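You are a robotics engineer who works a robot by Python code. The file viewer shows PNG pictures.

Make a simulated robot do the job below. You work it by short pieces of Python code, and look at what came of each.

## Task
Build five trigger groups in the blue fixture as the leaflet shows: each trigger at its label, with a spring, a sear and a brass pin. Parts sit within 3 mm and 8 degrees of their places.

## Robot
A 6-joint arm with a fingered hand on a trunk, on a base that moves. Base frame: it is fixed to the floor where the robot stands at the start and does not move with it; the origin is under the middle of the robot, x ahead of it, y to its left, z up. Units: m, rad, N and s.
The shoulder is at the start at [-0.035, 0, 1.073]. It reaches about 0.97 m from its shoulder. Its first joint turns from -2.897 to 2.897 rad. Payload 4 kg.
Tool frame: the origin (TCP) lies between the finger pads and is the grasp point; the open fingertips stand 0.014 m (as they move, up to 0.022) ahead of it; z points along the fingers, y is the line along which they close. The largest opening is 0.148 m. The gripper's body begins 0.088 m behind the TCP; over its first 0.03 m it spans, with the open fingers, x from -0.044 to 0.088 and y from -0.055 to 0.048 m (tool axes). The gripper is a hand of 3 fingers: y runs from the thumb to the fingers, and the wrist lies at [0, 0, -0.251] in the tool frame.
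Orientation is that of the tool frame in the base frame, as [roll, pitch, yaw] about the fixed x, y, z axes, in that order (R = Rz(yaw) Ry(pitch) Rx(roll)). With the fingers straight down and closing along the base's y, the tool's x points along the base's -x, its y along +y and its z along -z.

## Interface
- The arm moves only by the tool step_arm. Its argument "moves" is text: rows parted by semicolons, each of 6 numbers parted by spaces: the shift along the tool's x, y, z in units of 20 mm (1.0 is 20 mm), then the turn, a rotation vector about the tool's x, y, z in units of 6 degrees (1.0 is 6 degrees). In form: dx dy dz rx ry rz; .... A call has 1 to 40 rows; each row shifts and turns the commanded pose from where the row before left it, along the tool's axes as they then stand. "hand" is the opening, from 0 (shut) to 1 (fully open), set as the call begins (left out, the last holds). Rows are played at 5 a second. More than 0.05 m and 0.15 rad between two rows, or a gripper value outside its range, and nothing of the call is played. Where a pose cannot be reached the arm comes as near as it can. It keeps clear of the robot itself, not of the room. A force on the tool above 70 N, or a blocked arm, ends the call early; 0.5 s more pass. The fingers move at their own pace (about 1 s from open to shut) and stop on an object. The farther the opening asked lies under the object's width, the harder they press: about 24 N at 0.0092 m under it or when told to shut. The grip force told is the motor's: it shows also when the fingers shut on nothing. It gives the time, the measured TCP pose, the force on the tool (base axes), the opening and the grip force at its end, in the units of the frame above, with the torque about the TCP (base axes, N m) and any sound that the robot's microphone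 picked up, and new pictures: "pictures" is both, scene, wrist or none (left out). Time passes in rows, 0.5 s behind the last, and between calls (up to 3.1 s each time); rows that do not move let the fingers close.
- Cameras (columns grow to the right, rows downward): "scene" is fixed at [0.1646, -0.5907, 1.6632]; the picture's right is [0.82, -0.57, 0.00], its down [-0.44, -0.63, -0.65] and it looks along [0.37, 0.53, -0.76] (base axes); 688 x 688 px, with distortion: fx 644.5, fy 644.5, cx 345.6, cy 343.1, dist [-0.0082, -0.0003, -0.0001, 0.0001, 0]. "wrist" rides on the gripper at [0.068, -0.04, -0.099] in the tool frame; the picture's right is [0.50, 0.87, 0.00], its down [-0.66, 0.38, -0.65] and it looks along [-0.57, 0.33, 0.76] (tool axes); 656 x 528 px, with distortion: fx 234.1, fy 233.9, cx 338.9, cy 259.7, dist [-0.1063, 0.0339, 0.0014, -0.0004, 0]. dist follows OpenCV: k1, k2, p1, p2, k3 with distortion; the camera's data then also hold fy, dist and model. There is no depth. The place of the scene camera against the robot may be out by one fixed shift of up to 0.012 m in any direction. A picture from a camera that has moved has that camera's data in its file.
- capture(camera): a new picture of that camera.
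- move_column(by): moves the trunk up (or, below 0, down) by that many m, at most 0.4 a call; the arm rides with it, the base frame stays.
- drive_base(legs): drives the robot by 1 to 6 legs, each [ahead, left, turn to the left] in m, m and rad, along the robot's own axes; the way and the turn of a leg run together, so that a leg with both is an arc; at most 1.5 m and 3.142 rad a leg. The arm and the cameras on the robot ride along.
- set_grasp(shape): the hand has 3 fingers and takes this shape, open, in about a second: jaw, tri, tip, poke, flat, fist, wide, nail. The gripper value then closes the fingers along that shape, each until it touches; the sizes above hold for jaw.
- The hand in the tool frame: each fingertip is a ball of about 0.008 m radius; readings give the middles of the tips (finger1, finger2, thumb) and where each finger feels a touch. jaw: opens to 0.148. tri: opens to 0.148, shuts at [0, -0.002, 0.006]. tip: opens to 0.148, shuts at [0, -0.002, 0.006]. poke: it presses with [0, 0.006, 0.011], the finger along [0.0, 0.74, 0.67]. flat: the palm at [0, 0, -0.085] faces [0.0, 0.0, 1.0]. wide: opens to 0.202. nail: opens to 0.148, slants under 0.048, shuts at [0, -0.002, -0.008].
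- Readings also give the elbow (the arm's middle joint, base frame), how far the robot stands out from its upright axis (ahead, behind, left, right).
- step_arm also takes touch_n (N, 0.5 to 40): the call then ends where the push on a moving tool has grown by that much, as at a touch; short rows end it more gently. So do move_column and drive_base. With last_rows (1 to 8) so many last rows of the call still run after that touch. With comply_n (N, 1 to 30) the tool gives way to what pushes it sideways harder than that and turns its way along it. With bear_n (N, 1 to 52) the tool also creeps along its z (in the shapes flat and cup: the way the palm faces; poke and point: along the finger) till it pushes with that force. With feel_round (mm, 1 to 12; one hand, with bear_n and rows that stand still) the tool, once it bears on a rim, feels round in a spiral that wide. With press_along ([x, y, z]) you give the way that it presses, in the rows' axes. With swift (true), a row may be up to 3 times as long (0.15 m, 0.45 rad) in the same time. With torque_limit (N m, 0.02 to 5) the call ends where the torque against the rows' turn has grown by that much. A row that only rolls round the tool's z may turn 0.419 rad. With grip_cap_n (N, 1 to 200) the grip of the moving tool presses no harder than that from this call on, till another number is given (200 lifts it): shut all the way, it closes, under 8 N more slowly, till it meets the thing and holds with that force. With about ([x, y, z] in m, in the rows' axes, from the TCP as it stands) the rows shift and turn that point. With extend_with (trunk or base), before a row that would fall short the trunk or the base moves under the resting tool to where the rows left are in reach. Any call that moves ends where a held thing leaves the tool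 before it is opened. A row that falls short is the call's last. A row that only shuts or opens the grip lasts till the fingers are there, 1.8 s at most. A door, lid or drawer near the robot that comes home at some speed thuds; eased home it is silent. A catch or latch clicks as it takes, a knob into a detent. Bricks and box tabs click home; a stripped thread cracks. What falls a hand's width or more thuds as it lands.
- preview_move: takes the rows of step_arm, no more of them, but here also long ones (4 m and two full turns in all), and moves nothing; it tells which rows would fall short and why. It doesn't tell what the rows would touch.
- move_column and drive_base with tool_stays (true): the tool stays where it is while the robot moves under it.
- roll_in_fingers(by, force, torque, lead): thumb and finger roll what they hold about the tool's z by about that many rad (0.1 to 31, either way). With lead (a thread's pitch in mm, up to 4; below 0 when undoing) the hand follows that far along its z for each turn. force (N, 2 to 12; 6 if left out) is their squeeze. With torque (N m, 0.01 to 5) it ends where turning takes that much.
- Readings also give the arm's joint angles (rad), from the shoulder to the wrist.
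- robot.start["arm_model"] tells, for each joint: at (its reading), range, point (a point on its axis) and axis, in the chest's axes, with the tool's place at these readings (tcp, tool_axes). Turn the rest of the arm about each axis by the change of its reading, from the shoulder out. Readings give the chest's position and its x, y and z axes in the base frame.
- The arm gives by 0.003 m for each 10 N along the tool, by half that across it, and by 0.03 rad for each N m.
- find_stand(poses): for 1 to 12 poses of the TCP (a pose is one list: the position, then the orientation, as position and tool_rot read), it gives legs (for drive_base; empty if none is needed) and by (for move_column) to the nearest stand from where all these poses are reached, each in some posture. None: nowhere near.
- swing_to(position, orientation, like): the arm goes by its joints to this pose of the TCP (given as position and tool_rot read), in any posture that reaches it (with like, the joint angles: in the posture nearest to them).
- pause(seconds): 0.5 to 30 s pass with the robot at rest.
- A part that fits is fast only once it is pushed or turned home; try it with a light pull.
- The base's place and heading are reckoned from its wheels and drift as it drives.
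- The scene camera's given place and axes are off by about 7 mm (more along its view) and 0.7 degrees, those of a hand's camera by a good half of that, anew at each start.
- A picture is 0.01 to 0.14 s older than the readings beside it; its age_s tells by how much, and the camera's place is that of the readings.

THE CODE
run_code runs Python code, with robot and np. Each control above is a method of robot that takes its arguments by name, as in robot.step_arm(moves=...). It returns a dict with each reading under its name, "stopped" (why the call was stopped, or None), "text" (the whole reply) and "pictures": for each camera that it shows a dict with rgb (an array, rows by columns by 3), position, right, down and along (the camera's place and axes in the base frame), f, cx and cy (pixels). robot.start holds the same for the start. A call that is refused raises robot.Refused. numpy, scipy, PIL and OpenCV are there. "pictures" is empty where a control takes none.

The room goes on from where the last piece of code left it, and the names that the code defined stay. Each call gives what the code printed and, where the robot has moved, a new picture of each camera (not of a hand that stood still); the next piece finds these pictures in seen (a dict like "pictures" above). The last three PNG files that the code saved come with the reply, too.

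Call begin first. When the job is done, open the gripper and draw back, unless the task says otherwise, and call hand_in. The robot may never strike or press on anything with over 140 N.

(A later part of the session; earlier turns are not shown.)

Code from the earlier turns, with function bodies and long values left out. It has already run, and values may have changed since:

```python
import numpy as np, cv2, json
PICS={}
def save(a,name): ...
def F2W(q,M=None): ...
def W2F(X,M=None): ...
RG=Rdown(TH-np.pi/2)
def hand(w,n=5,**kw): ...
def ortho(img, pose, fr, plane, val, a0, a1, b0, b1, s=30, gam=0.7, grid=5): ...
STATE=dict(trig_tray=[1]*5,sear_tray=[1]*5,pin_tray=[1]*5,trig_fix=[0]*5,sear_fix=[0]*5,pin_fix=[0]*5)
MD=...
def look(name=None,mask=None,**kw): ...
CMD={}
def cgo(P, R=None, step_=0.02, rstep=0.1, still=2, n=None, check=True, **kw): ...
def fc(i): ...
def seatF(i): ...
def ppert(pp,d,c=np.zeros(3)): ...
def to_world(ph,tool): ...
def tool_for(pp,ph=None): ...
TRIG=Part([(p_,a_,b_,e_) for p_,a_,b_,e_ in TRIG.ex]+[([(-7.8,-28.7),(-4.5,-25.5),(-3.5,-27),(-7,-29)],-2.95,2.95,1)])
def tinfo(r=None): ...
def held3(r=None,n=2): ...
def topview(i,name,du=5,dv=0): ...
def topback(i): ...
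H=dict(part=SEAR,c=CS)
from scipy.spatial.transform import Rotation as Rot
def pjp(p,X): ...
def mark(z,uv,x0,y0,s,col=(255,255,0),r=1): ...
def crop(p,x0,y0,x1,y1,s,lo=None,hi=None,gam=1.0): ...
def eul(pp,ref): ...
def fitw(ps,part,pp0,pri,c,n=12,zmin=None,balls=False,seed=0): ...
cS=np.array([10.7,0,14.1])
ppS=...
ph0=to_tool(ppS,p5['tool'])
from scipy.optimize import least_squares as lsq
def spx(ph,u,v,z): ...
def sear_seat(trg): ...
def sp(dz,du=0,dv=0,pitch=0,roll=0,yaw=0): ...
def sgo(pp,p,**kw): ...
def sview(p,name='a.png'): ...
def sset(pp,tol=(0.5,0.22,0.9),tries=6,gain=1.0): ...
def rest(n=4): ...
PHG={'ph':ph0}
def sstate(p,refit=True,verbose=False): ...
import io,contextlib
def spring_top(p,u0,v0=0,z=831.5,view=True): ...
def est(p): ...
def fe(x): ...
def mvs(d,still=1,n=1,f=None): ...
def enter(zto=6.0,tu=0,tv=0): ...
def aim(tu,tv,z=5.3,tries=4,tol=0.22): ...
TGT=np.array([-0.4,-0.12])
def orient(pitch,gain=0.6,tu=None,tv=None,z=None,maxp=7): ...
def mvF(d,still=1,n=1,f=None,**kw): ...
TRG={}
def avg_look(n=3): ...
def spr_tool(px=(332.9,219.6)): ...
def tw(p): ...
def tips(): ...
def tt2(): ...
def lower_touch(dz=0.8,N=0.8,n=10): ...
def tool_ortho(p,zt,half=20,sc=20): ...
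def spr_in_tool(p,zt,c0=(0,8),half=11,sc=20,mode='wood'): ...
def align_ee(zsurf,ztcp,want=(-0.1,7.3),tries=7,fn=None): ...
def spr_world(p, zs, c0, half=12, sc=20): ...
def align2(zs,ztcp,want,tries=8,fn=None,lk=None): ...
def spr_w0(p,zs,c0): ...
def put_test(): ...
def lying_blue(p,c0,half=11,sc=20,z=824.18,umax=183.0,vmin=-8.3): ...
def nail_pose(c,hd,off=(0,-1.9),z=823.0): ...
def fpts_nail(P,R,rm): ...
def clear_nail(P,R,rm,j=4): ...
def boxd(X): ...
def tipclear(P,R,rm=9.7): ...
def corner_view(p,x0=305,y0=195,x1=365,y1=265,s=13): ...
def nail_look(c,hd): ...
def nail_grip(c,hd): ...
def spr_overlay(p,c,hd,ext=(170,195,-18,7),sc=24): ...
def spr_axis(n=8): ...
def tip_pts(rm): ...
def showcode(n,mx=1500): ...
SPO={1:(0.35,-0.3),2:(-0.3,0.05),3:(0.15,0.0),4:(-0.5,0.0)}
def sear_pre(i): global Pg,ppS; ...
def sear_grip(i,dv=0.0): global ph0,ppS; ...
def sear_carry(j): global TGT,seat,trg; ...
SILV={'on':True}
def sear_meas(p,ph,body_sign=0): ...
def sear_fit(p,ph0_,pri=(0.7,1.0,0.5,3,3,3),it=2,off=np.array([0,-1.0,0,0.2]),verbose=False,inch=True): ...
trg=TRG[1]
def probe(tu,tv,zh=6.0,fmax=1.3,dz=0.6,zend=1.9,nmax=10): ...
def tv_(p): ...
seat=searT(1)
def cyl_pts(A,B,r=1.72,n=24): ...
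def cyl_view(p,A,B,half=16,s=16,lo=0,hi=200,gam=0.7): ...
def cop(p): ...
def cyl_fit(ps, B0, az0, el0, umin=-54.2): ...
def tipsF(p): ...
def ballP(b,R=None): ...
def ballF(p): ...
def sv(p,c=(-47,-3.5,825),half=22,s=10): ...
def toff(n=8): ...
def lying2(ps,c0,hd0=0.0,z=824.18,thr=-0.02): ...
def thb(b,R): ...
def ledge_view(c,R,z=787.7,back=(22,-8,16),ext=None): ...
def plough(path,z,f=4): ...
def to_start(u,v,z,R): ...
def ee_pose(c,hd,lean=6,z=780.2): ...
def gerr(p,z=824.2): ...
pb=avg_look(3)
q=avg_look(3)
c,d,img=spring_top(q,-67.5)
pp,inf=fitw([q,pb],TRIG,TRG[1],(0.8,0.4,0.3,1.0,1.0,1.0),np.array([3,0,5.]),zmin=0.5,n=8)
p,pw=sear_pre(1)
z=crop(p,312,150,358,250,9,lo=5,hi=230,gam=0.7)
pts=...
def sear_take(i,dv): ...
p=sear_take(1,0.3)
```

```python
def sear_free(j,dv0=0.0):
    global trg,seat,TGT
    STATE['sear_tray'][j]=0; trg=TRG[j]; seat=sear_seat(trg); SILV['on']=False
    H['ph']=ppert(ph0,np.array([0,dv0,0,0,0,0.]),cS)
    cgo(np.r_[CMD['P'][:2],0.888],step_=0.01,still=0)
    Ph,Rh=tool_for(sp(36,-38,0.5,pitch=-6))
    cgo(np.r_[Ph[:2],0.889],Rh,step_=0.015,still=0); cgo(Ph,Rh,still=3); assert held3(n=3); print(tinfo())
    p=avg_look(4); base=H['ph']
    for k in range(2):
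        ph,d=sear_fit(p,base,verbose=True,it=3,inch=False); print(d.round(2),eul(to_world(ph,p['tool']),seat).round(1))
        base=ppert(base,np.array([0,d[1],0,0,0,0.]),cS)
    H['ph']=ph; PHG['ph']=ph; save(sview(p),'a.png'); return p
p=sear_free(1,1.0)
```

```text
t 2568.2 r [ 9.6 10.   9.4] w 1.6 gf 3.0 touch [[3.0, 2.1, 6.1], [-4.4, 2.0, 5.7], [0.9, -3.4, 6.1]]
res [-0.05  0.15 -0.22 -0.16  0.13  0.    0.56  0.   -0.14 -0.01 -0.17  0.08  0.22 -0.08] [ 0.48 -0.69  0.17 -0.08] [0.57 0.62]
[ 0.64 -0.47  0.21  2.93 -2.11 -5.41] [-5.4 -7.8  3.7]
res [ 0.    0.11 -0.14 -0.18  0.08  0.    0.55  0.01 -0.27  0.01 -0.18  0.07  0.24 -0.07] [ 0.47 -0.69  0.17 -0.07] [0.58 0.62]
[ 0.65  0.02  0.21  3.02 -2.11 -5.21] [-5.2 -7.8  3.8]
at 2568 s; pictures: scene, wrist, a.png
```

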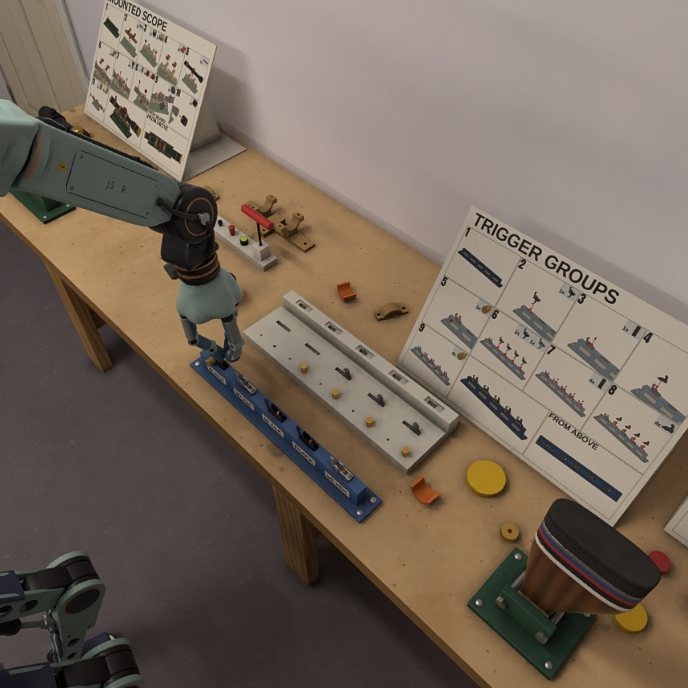

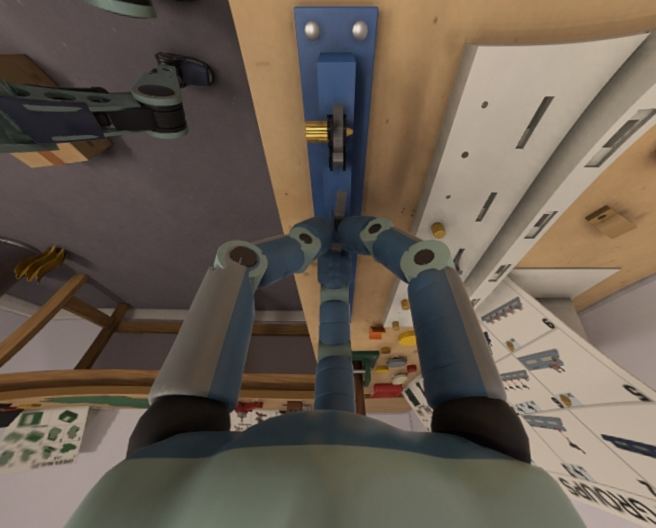

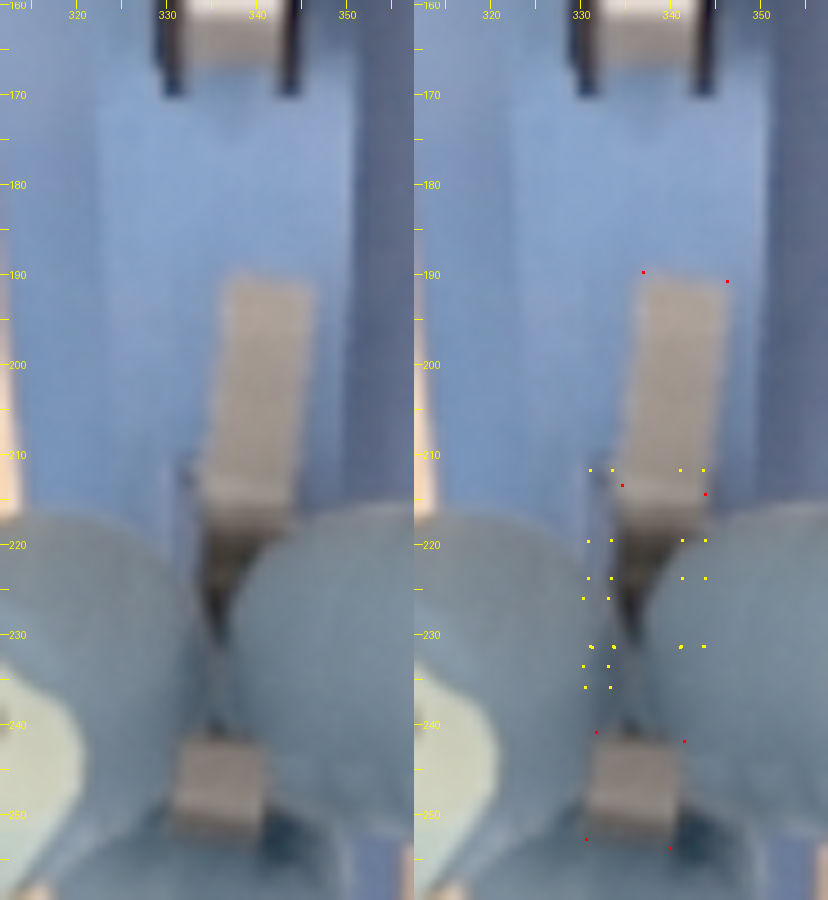

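```python
for k in range(3):
    hand(0.0,4); p=avg_look(2); ph,d=sear_fit(p,H['ph'],it=3,inch=False); H['ph']=ph; print(d.round(2),eul(to_world(ph,p['tool']),seat).round(1),tinfo(),tips().tolist())
save(sview(p),'a.png')
```

```text
[ 0.3  -0.06  0.05 -0.03 -2.09 -0.69] [-6.  -9.9  3.9] t 2569.1 r [ 9.6 10.   9.4] w 1.5 gf 2.8 touch [[3.1, 2.0, 5.4], [-4.2, 2.1, 6.1], [1.4, -2.5, 6.1]] [[8.3, 4.8, 6.1], [-9.1, 4.1, 6.3], [-0.3, -9.4, 6.6]]
[-0.14  0.33 -0.08 -0.66  1.74  1.92] [-4.  -8.2  2.9] t 2570.4 r [ 9.6 10.4  8. ] w 1.5 gf 3.9 touch [[3.8, 1.7, 5.6], [-3.0, 2.2, 5.8], [1.3, -1.5, 6.4]] [[8.3, 4.8, 6.1], [-9.0, 5.3, 6.0], [-0.1, -8.0, 6.1]]
[-0.04  0.2  -0.1  -0.39 -0.79 -0.9 ] [-4.9 -9.   2.7] t 2571.3 r [10.5 10.4  8. ] w 0.8 gf 3.3 touch [[2.9, 3.2, 5.9], [-3.1, 2.8, 4.9], [0.8, -2.2, 5.7]] [[8.8, 5.7, 5.8], [-9.0, 5.3, 6.0], [-0.1, -8.0, 6.1]]
at 2571 s; pictures: scene, wrist, a.png
```

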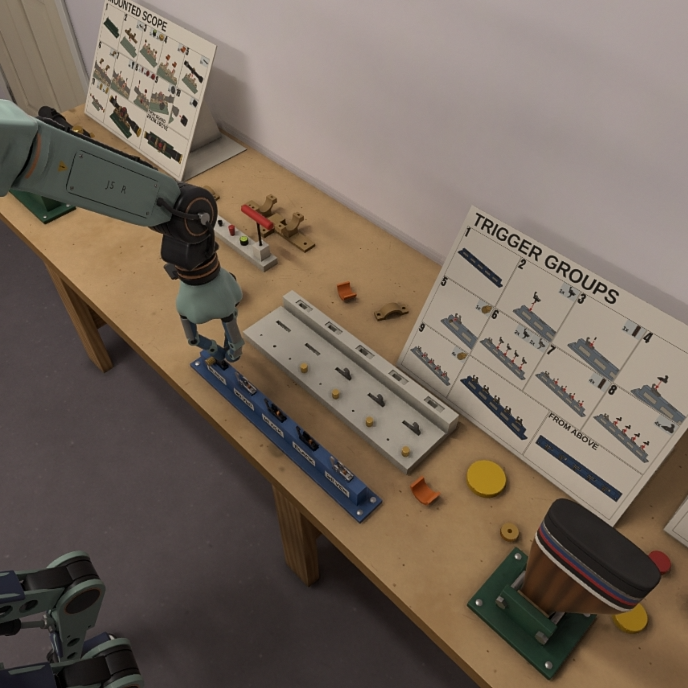

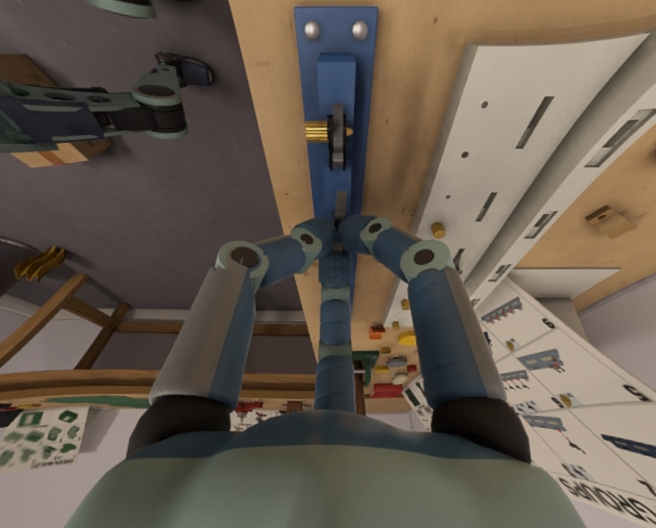

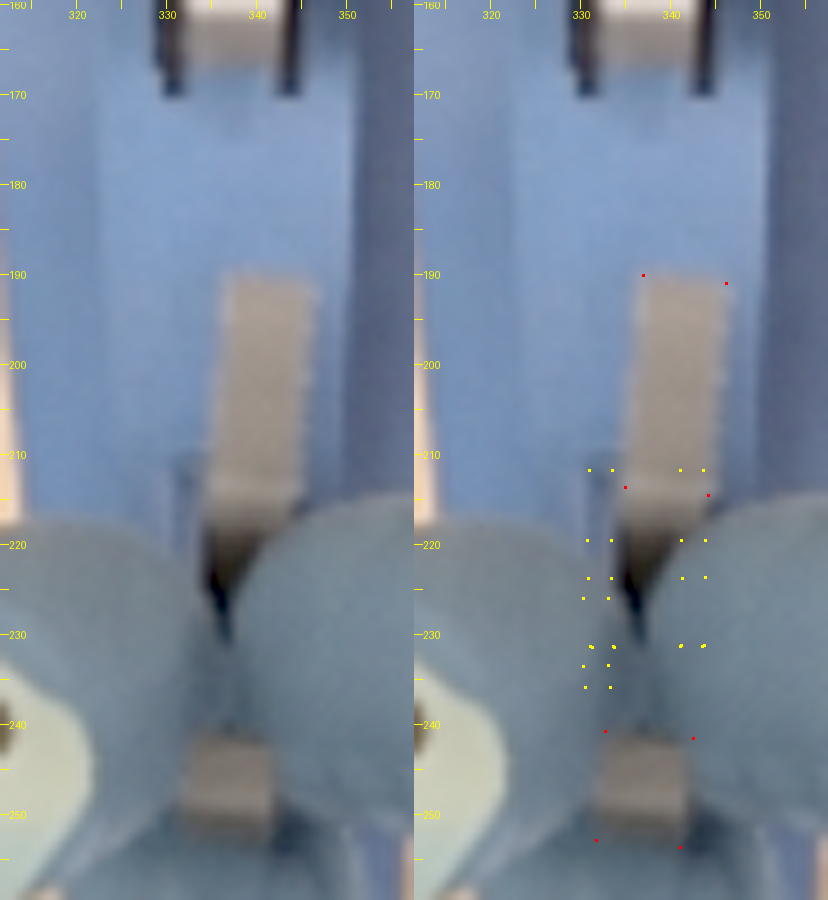

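```python
PHG['ph']=H['ph']
p=look(); sgo(sp(35,-38,0.8,pitch=-6),p,still=2)
p=avg_look(3); ph,d=sear_fit(p,H['ph'],it=3,inch=False); H['ph']=ph; PHG['ph']=ph; print(d.round(2),eul(to_world(ph,p['tool']),seat).round(1),tinfo())
a1=sview(p)[:,414:]
SILV['on']=True
sgo(sp(32,0,0.9,pitch=-6),p,step_=0.012,still=2)
p=avg_look(2); sstate(p)
p,e=sset(sp(29,0,0.8,pitch=-6),gain=0.7,tol=(0.8,0.35,1.2),tries=3); p=avg_look(3); print(fe(est(p)),eul(to_world(H['ph'],p['tool']),seat).round(1),tinfo())
save(np.hstack([a1,sview(p)]),'a.png')
```

```text
[-0.13 -0.15 -0.1  -0.28  0.92 -0.68] [-0.8 -5.2 -0.3] t 2572.4 r [10.5 10.4  8. ] w 0.8 gf 3.9 touch [[3.0, 2.9, 6.0], [-3.8, 2.5, 5.6], [0.2, -1.5, 6.5]]
  pocket [ 1.62  0.74 33.09] hole [ 1.55  0.68 31.69] v nose 0.62 head 0.72 ypr [ 0.3 -6.1 -0. ] Fz 0.0
  pocket [ 1.94  0.72 33.09] hole [ 1.87  0.62 31.54] v nose 0.54 head 0.63 ypr [ 0.4 -6.8  0.1] Fz 0.0
  pocket [ 1.2   1.91 32.03] hole [ 1.13  1.55 30.65] v nose 1.26 head 1.51 ypr [ 1.5 -6.   0.6] Fz -0.8
  pocket [ 0.11  1.54 30.07] hole [ 0.05  1.03 28.79] v nose 0.66 head 0.87 ypr [ 2.1 -5.6  1.2] Fz 0.1
u 0.06 v 0.99 z 30.06 | vp 1.67 head 0.78 mid 0.75 nose 0.62 pitch -5.4 tcp [-71.84  -0.08 880.43] [ 2.5 -5.4  1.6] t 2575.3 r [10.6 10.4  8. ] w 1.0 gf 3.9 touch [[3.3, 3.1, 5.7], [-3.2, 2.9, 6.0], [0.5, -1.9, 5.7]]
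at 2575 s; pictures: scene, wrist, a.png
```

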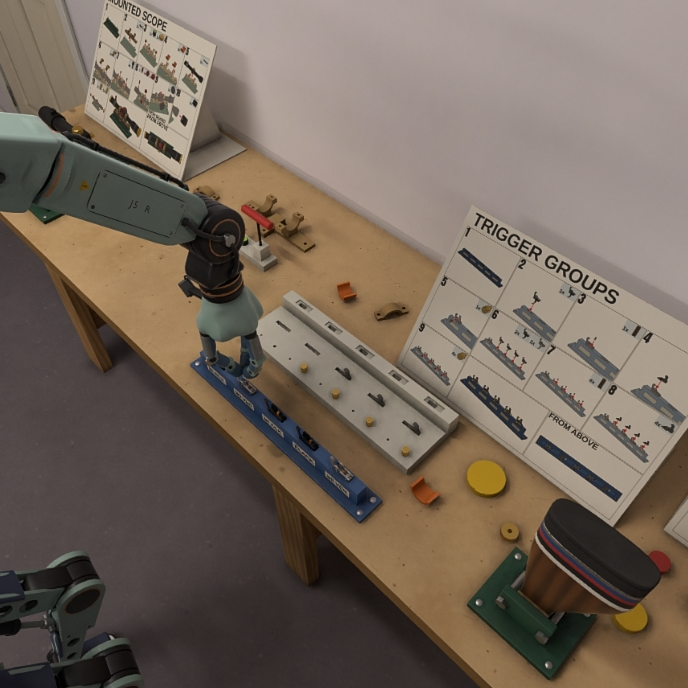

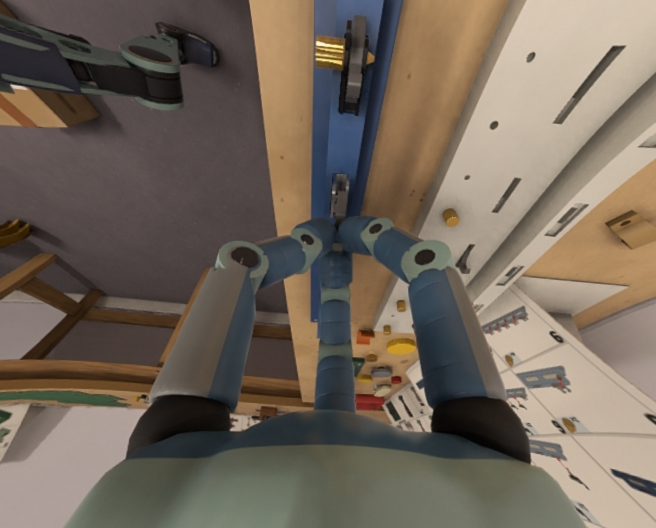

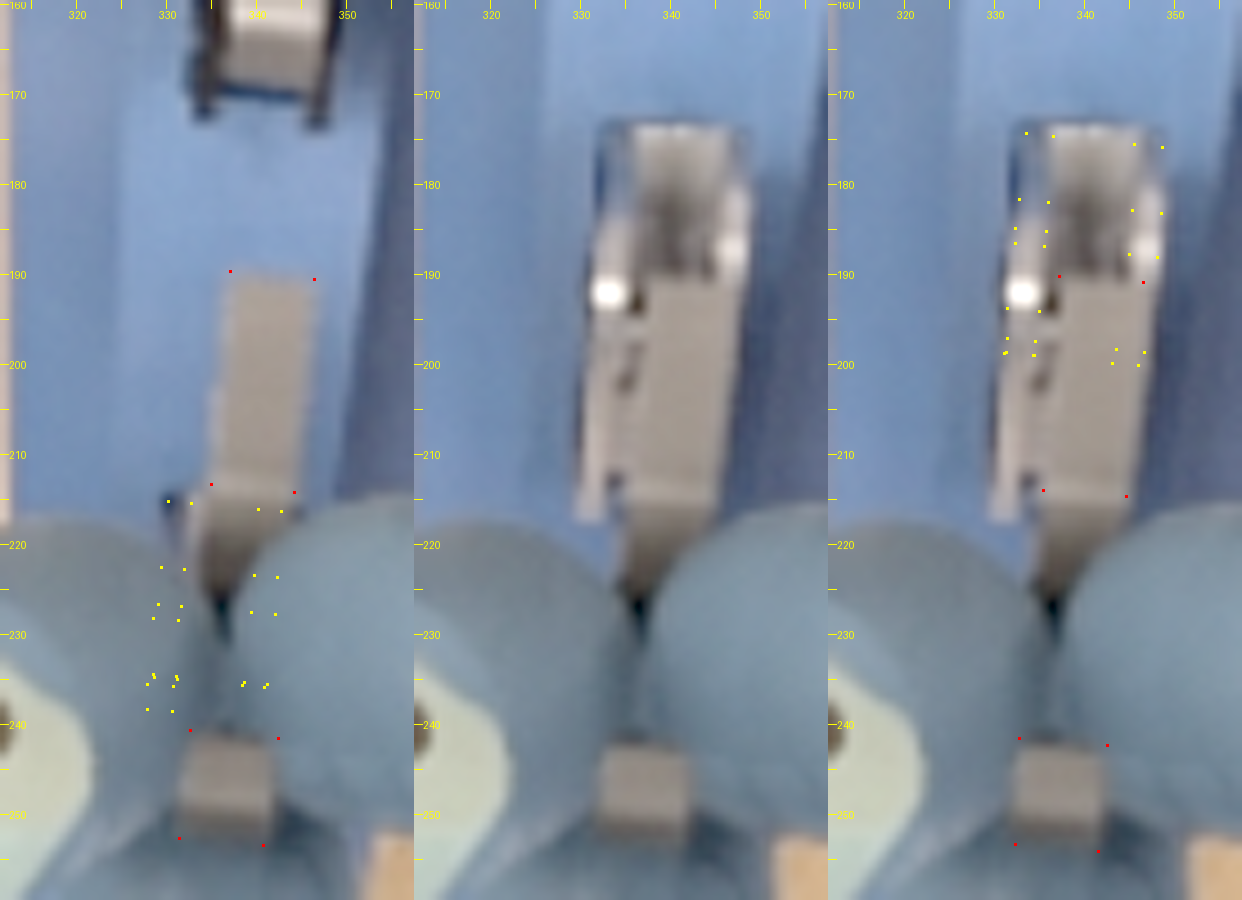

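```python
AXU=np.array([21,0,23.]); AXU/=np.linalg.norm(AXU); CU=np.array([-2,0,9.])
_sstate0=sstate
def sstate(p,refit=True,verbose=False):
    if refit:
        buf=io.StringIO()
        with contextlib.redirect_stdout(buf): _sstate0(p,True,verbose)
        rv=Rot.from_matrix(PHG['ph'][0].T@H['ph'][0]).as_rotvec(degrees=True)
        H['ph']=ppert(H['ph'],np.r_[0,0,0,-AXU*(rv@AXU)*(0.85 if SILV['on'] else 0.5)],CU)
    return _sstate0(p,False)
def down_to(zto,tu,tv,dz=2.5):
    x=est(look())
    while x['z']>zto+0.8:
        ok=mvs((np.clip(tu-x['u'],-1,1)*0.6,np.clip(tv-x['vn'],-0.8,0.8)*0.6,-min(dz,x['z']-zto)),still=2,n=2,f=1.5)
        p=look(); x=est(p); print('down',ok,fe(x),eul(to_world(H['ph'],p['tool']),seat).round(1))
        if not ok: return False
    return True
ok=down_to(13.5,0,0.75,dz=3.0)
p=avg_look(3); print(fe(est(p)),tinfo()); save(sview(p),'a.png')
```

```text
down True u -0.14 v 1.30 z 27.51 | vp 1.39 head 1.22 mid 1.32 nose 1.36 pitch -6.4 tcp [-72.1    0.38 877.91] [ 0.1 -6.4  0.4]
down True u -0.91 v 0.86 z 24.66 | vp 1.01 head 0.64 mid 0.97 nose 1.11 pitch -5.8 tcp [-72.94  -0.27 875.03] [-0.1 -5.8  1. ]
down True u -0.30 v 1.42 z 20.72 | vp 1.54 head 1.42 mid 1.35 nose 1.29 pitch -5.3 tcp [-72.18   0.48 871.15] [ 0.6 -5.3  0.2]
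down True u 1.15 v -0.21 z 18.45 | vp -0.16 head 0.21 mid -0.65 nose -1.08 pitch -6.0 tcp [-71.08  -0.7  868.79] [ 1.9 -6.  -1.6]
down True u 0.30 v 1.20 z 14.89 | vp 1.37 head 1.03 mid 1.26 nose 1.35 pitch -6.1 tcp [-71.79   0.25 865.25] [ 0.1 -6.1  0.8]
down True u -0.58 v 1.00 z 13.70 | vp 1.15 head 0.88 mid 1.02 nose 1.06 pitch -4.6 tcp [-71.97   0.15 864.22] [ 0.3 -4.6  0.6]
u -0.31 v 1.09 z 13.78 | vp 1.28 head 0.94 mid 1.12 nose 1.18 pitch -5.1 tcp [-71.96   0.15 864.23] t 2581.2 r [10.4 10.4  8. ] w 1.2 gf 3.0 touch [[3.3, 2.8, 6.0], [-3.2, 3.1, 6.3], [0.8, -2.8, 6.7]]
at 2581 s; pictures: scene, wrist, a.png
```

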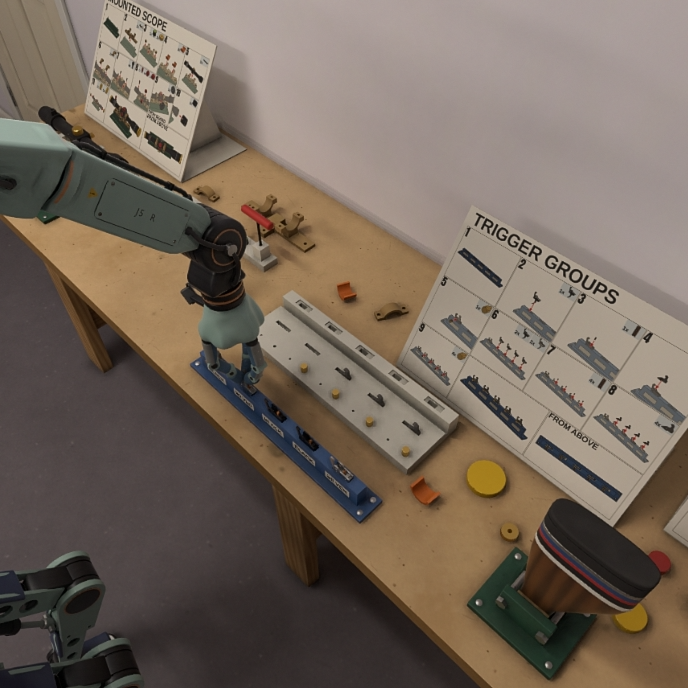

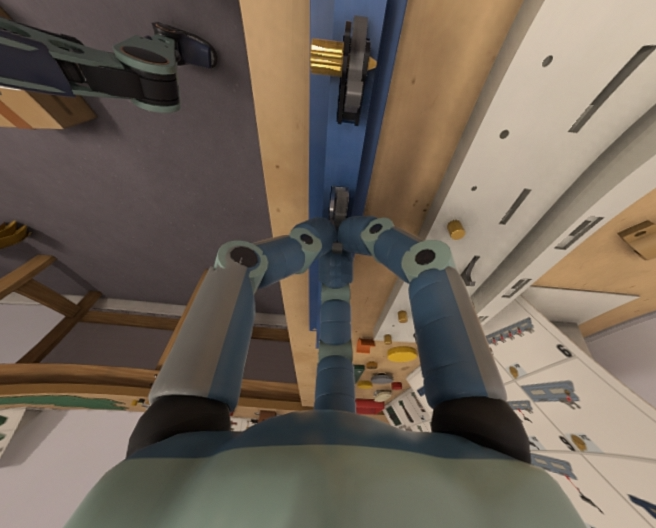

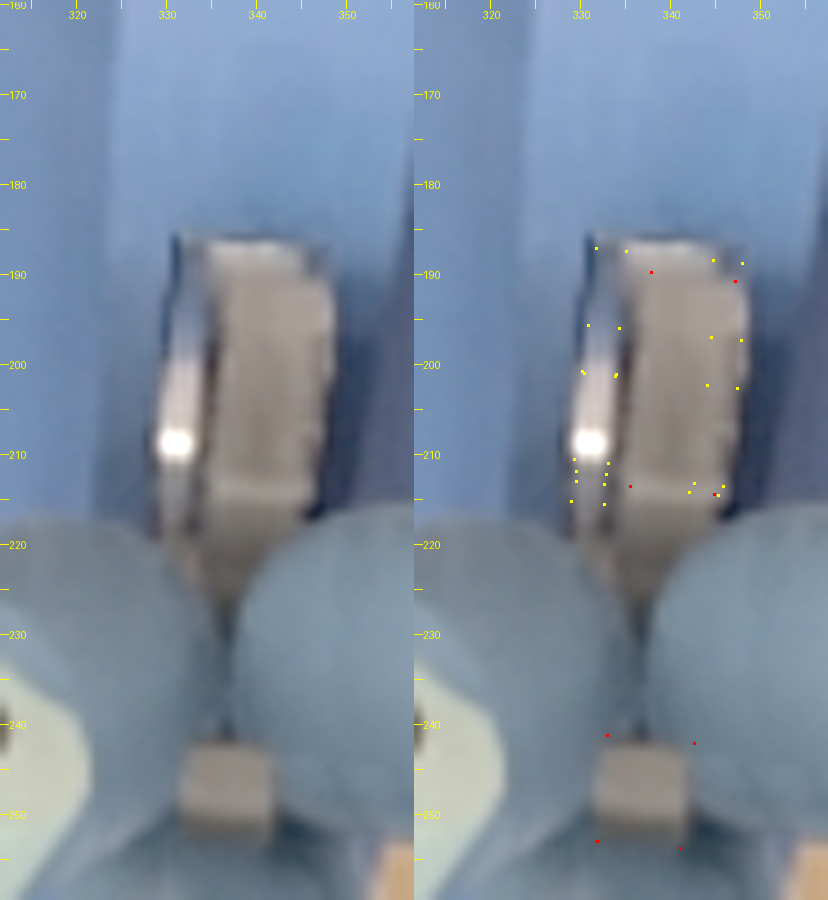

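```python
TGT=np.array([SPO[1][0],0.1])
x=aim(-0.2,0.1,z=12.3,tries=5,tol=0.25); print(fe(x))
ok=enter(6.5,-0.2,0.05); print(ok,tinfo())
p=avg_look(3); print(fe(est(p)),eul(to_world(H['ph'],p['tool']),seat).round(1),rest(2))
save(sview(p),'a.png')
```

```text
u -0.20 v -0.04 z 11.89 | vp 0.08 head -0.07 mid -0.09 nose -0.12 pitch -6.0 tcp [-71.78  -0.99 862.36]
enter True u -0.22 v -0.01 z 10.95 | vp 0.01 head 0.24 mid -0.29 nose -0.55 pitch -4.4 tcp [-71.69  -0.85 861.42]
enter True u 0.23 v 0.25 z 8.18 | vp 0.29 head 0.52 mid -0.03 nose -0.31 pitch -6.3 tcp [-71.57  -0.48 858.56]
enter True u 0.22 v 0.33 z 6.87 | vp 0.48 head 0.14 mid 0.43 nose 0.55 pitch -5.4 tcp [-71.44  -0.42 857.33]
True t 2586.8 r [ 8.9 10.9  8. ] w 1.4 gf 2.9 touch [[3.3, 2.9, 5.6], [-2.9, 3.7, 6.4], [1.2, -2.5, 6.4]]
u 0.20 v 0.28 z 6.85 | vp 0.40 head 0.13 mid 0.35 nose 0.44 pitch -5.4 tcp [-71.42  -0.42 857.33] [-0.  -5.4  0.7] [-0.09  0.33  0.03]
at 2588 s; pictures: scene, wrist, a.png
```

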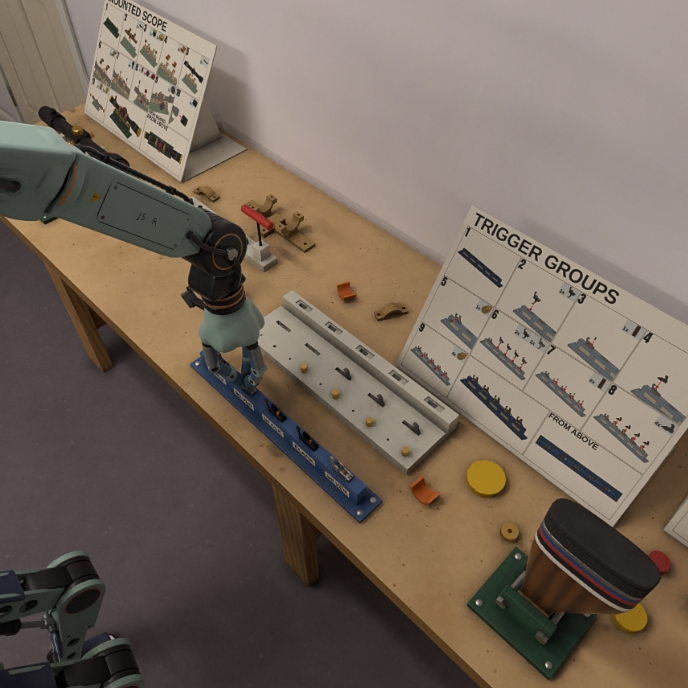

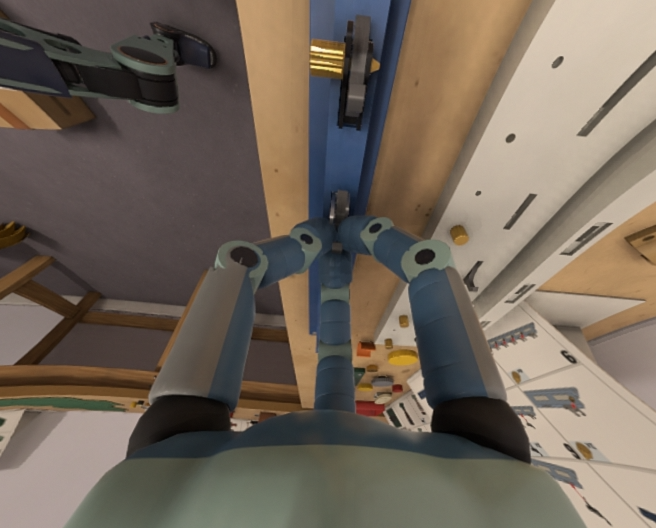

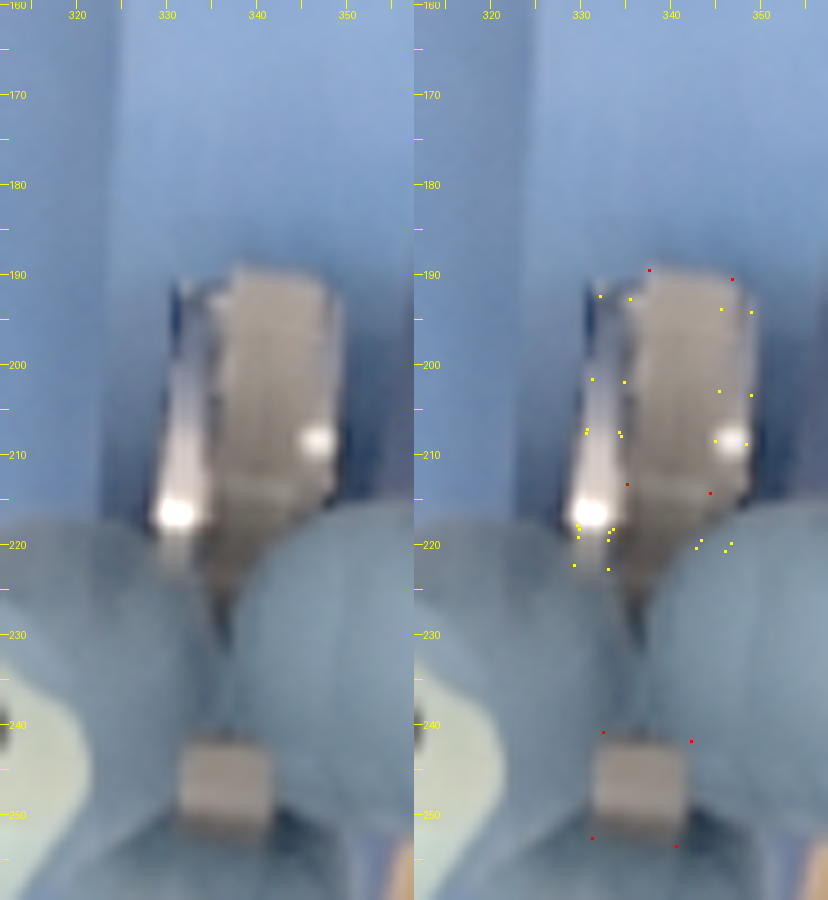

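```python
for k in range(3):
    p,x=orient(13,gain=0.4,tu=0,tv=0,z=6.8)
print(rest(2),tinfo())
p=avg_look(3); print(fe(est(p)),eul(to_world(H['ph'],p['tool']),seat).round(1))
save(sview(p),'a.png')
```

```text
orient u -1.07 v 0.06 z 6.55 | vp 0.18 head -0.13 mid 0.15 nose 0.27 pitch 1.3 tcp [-69.94  -0.63 857.52] [-0.1  1.3  0.8] [ 0.07 -0.45]
orient u -1.23 v -0.64 z 7.12 | vp -0.55 head -0.76 mid -0.59 nose -0.52 pitch 8.3 tcp [-67.19  -1.3  858.27] [-0.   8.3  0.6] [ 0.32 -0.53]
orient u 0.50 v 0.47 z 7.30 | vp 0.53 head -0.11 mid 1.00 nose 1.53 pitch 13.2 tcp [-63.82  -0.76 858.36] [-2.  13.2  1.6] [ 1.87 -0.6 ]
[ 0.38  0.29 -0.1 ] t 2591.2 r [ 8.9 10.3  8. ] w 2.2 gf 3.0 touch [[3.1, 2.4, 5.6], [-2.9, 3.3, 5.9], [1.1, -2.6, 5.8]]
u 0.76 v -0.76 z 7.37 | vp -0.77 head -0.44 mid -1.06 nose -1.37 pitch 12.5 tcp [-63.7   -0.96 858.45] [ 1.2 12.5 -0.9]
at 2591 s; pictures: scene, wrist, a.png
```

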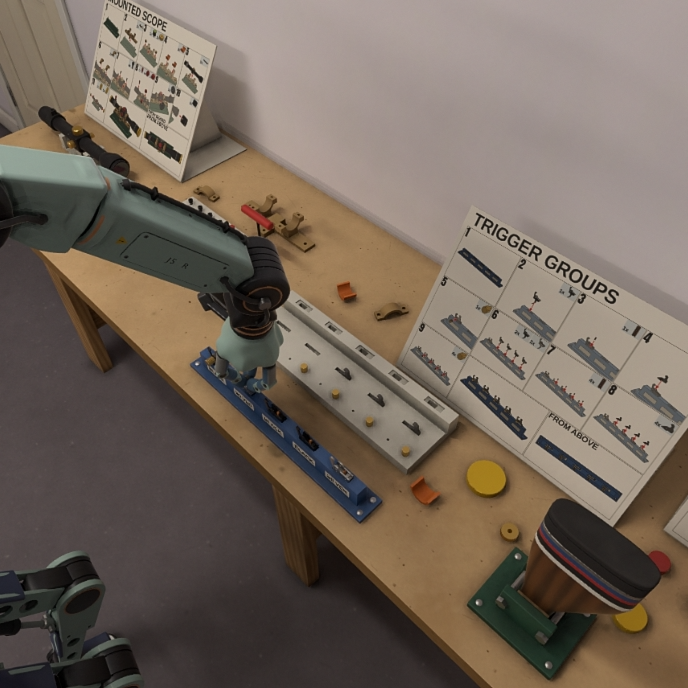

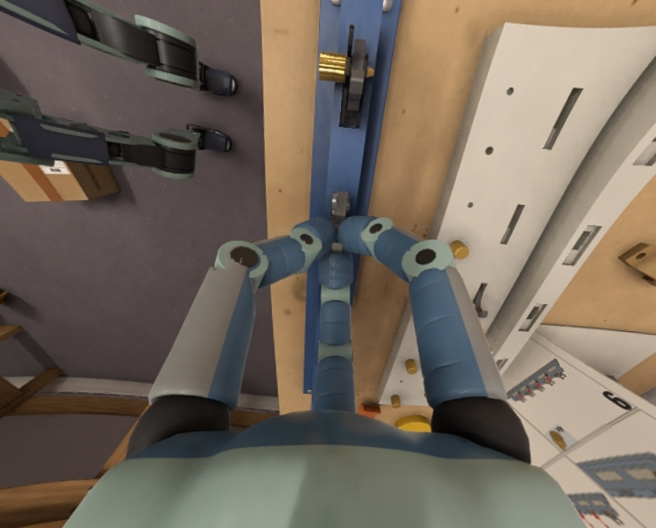

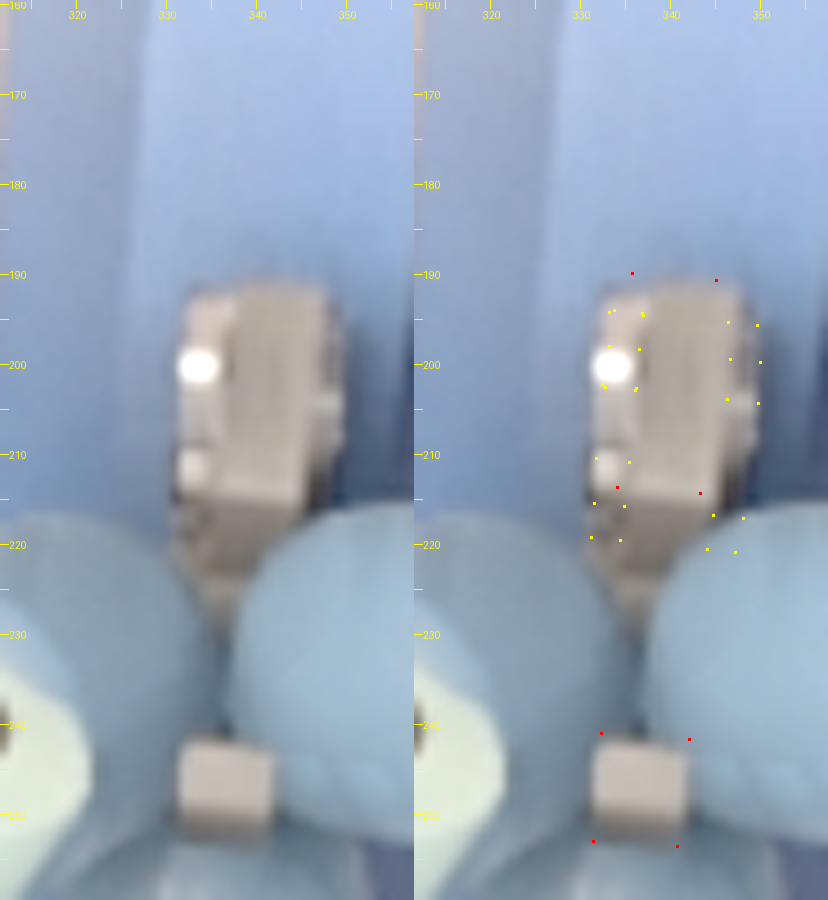

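```python
_sear_meas1=sear_meas
def sear_meas(p,ph,body_sign=0):
    S,Rw=_sear_meas1(p,ph)
    if SILV['on']==2: S[:10,4]=0
    return S,Rw
SILV['on']=2; H['ph']=PHG['ph']
for k in range(2): x=est(p)
print(fe(x),eul(to_world(H['ph'],p['tool']),seat).round(1)); a0=sview(p)[:,414:]
S,Rw=sear_meas(p,H['ph']); print(Rw.round(2),[spx(H['ph'],*r_[:3]).round(1) for r_ in Rw])
ok,p=probe(-0.1,0.1,zh=5.6,fmax=0.8,zend=2.4); print(ok,tinfo())
save(np.hstack([a0,sview(p)]),'a.png')
```

```text
u 0.79 v -1.08 z 7.39 | vp -1.19 head -0.45 mid -1.64 nose -2.20 pitch 12.5 tcp [-63.7   -0.96 858.45] [ 2.1 12.5 -1.9]
[[-14.2    0.    -3.4  190.8   17.46]
 [ -3.3    0.     4.15 214.79  17.77]
 [  4.2    0.    19.8  241.38  15.47]
 [ 13.1    0.    19.3  252.76  10.38]] [array([338.9, 190.1]), array([337.8, 213.9]), array([337. , 241.2]), array([336.1, 253.2])]
hover u 0.17 v 0.15 z 5.88 | vp -0.00 head 0.83 mid -0.44 nose -1.04 pitch 13.0 tcp [-64.15   0.15 856.93] [-0.04 -0.19 -0.18]
  True u -0.70 v -0.09 z 4.83 pitch 12.9 tcpz 855.88 [0.09 0.14 0.3 ]
  True u -0.63 v 1.26 z 3.90 pitch 13.3 tcpz 854.94 [0.05 0.02 0.4 ]
  True u -0.52 v 1.03 z 4.06 pitch 12.9 tcpz 855.10 [-0.06  0.08  0.76]
  True u -0.73 v 1.08 z 3.19 pitch 15.1 tcpz 854.16 [-0.03  0.15  1.8 ]
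False t 2601.0 r [ 9.5 10.7  8. ] w 3.2 gf 4.8 touch [[2.9, 3.4, 5.4], [-3.5, 2.7, 4.8], [1.4, -2.6, 5.8]]
at 2601 s; pictures: scene, wrist, a.png
```

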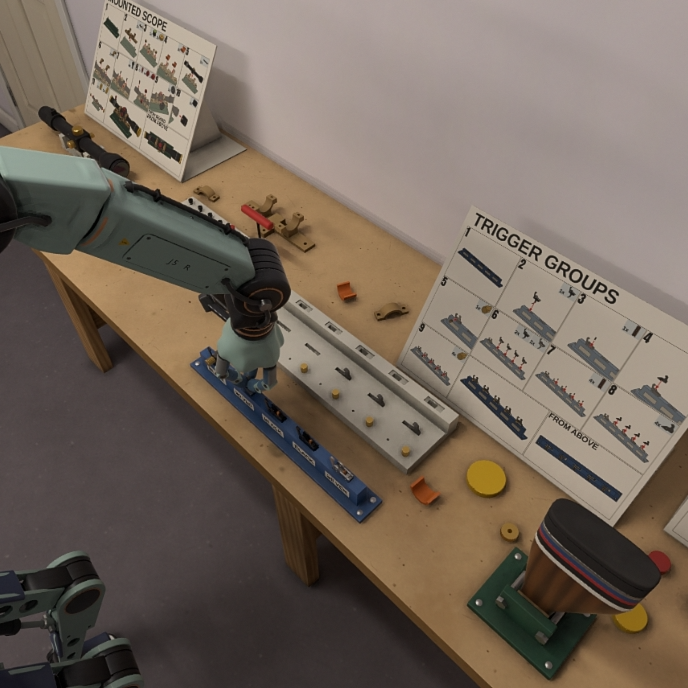

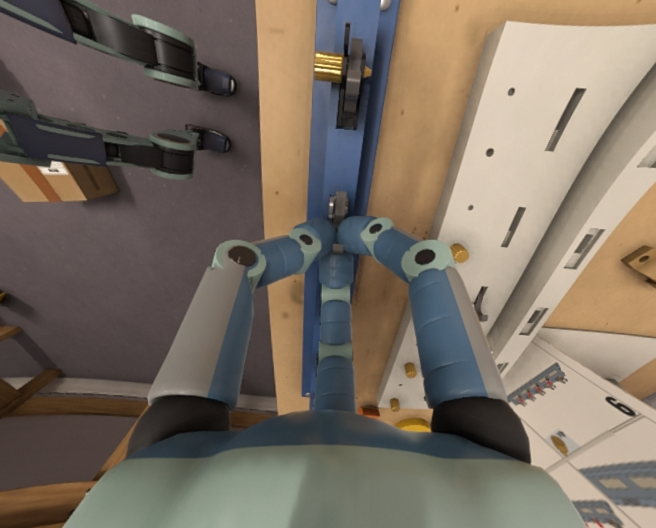

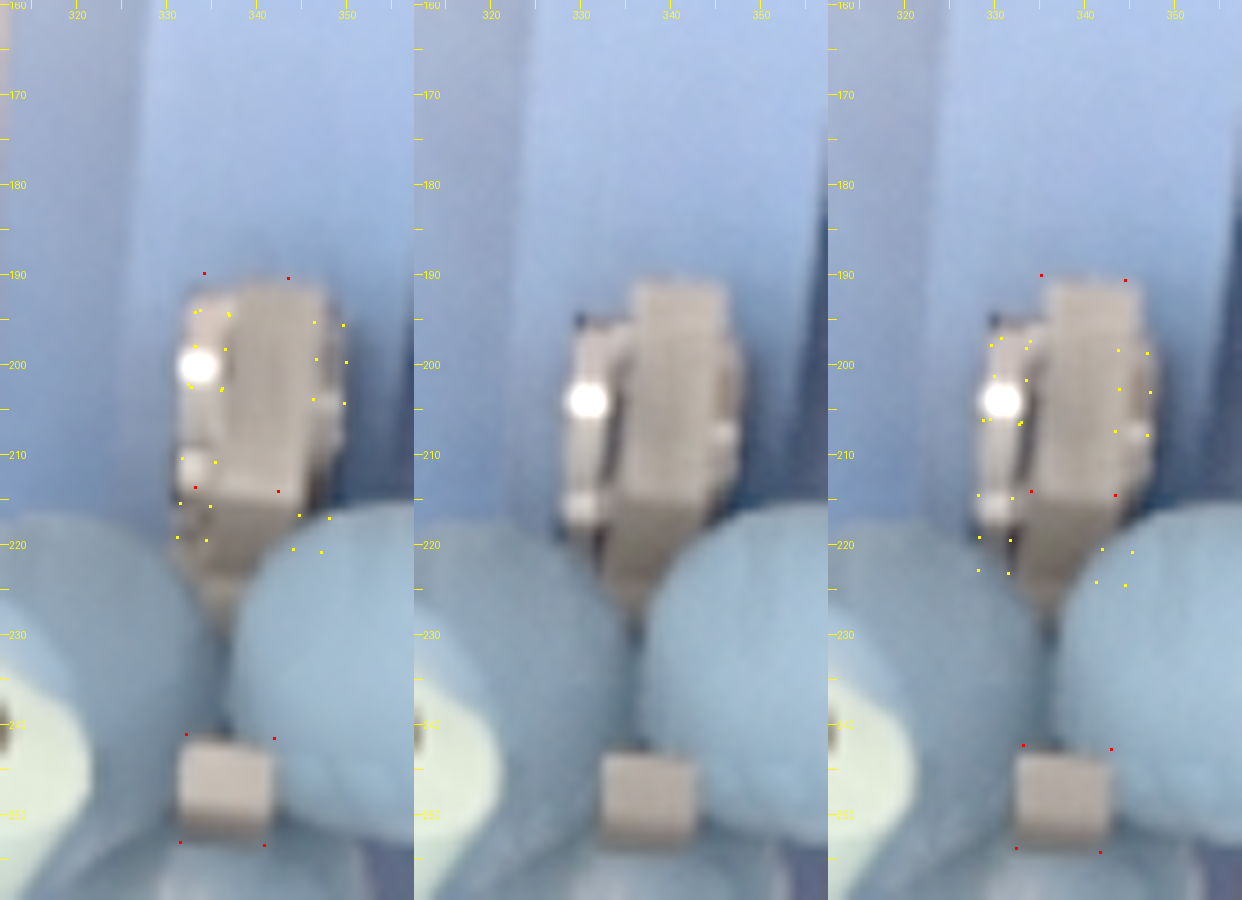

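```python
mvs((0.2,-0.6,2.2),still=2,n=2)
_sstate1=sstate
def fit_fixed(p):
    base=PHG['ph']; ph=H['ph']
    for it in range(3):
        S,Rw=_sear_meas1(p,ph); hd=S[10:]; off=np.array([0,-1.0,0,0.2])
        def res(d):
            q=ppert(base,np.array([d[0],d[1],d[2],0,d[3],0]),cS)
            a=np.array([spx(q,*s[:3])[0]-s[3] for s in hd])+np.sign(hd[:,1])*0.55; b=np.array([spx(q,*s[:3])[1]-s[3] for s in Rw])-off
            return np.r_[a/0.25,b/0.4*np.clip(Rw[:,4]/4,0,1),d[0]/0.6,d[1]/1.5,(d[2]-SILV.get('dz',0))/0.3,d[3]/2.5]
        d=lsq(res,np.zeros(4),loss='soft_l1').x; ph=ppert(base,np.array([d[0],d[1],d[2],0,d[3],0]),cS)
    H['ph']=ph; SILV['d']=d
def sstate(p,refit=True,verbose=False):
    if refit and SILV['on']==2: fit_fixed(p); return _sstate0(p,False)
    return _sstate1(p,refit,verbose)
H['ph']=PHG['ph']
p=avg_look(3); x=est(p); print(fe(x),eul(to_world(H['ph'],p['tool']),seat).round(1),SILV['d'].round(2),tinfo())
save(sview(p),'a.png')
```

```text
u -0.66 v -0.05 z 5.17 | vp -0.15 head 0.07 mid -0.10 nose -0.18 pitch 14.2 tcp [-64.76  -0.84 856.18] [ 0.  14.2 -0.6] [0.29 0.31 0.04 1.62] t 2601.9 r [9.5 9.7 8. ] w 3.1 gf 3.6 touch [[3.0, 3.0, 5.2], [-2.8, 3.3, 6.4], [0.6, -1.5, 6.3]]
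at 2602 s; pictures: scene, wrist, a.png
```

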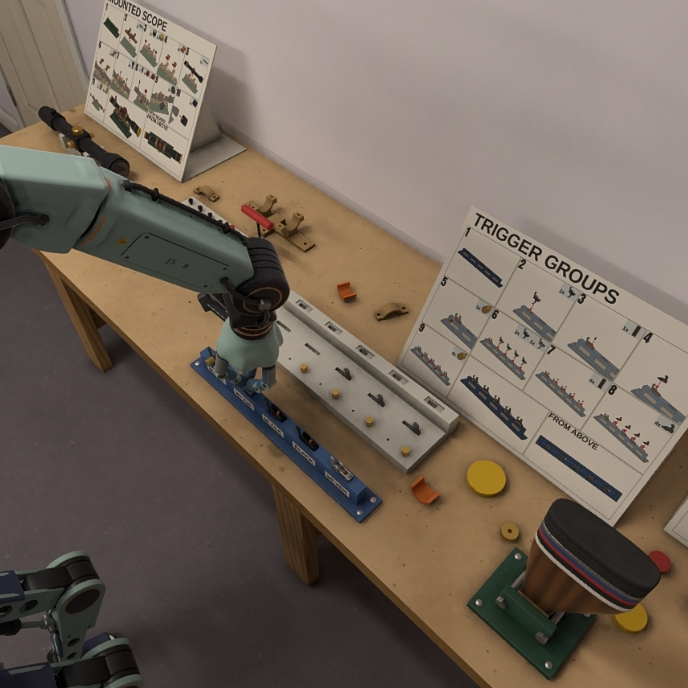

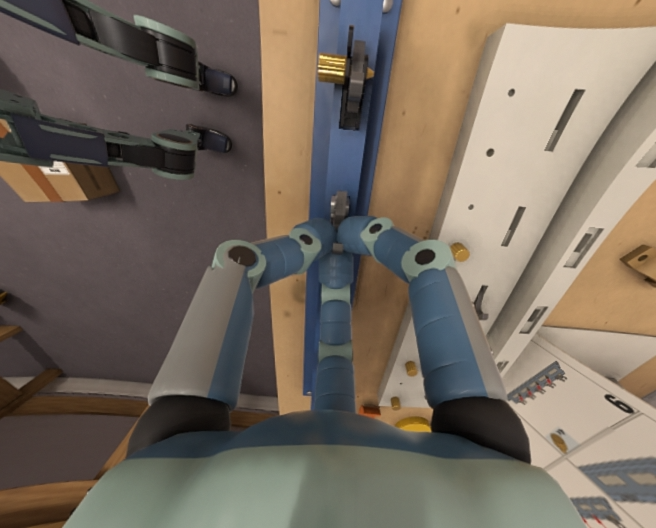

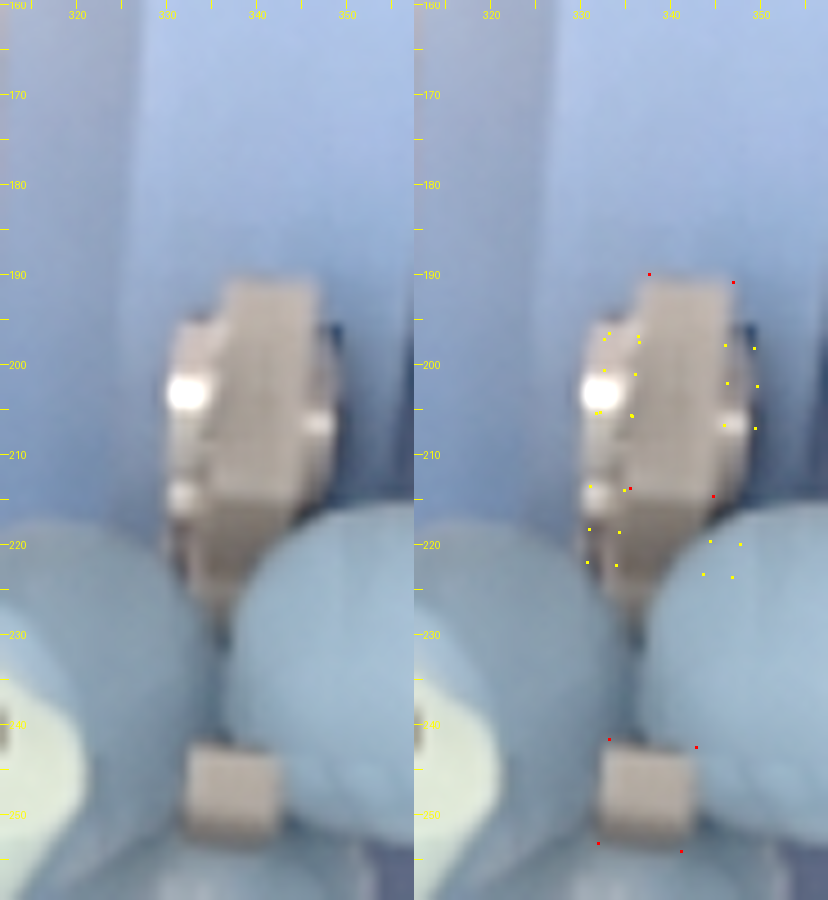

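```python
ok,p=probe(-0.2,0.0,zh=5.2,fmax=0.8,zend=2.4); print(ok,tinfo(),SILV['d'].round(2))
save(sview(p),'a.png')
```

```text
hover u 0.20 v 0.81 z 5.39 | vp 0.71 head 0.94 mid 0.75 nose 0.67 pitch 14.1 tcp [-63.89   0.06 856.4 ] [-0.16 -0.28  0.08]
  True u 0.50 v 0.51 z 5.25 pitch 11.8 tcpz 856.30 [ 0.31  0.23 -0.2 ]
  True u -0.10 v -0.56 z 3.82 pitch 12.7 tcpz 854.86 [0.36 0.4  0.82]
False t 2608.3 r [ 9.4 10.5  7.5] w 0.5 gf 3.0 touch [[2.8, 2.4, 6.8], [-2.0, 3.6, 6.4], [0.6, -2.3, 7.4]] [ 0.05  0.21 -0.02  0.12]
at 2608 s; pictures: scene, wrist, a.png
```

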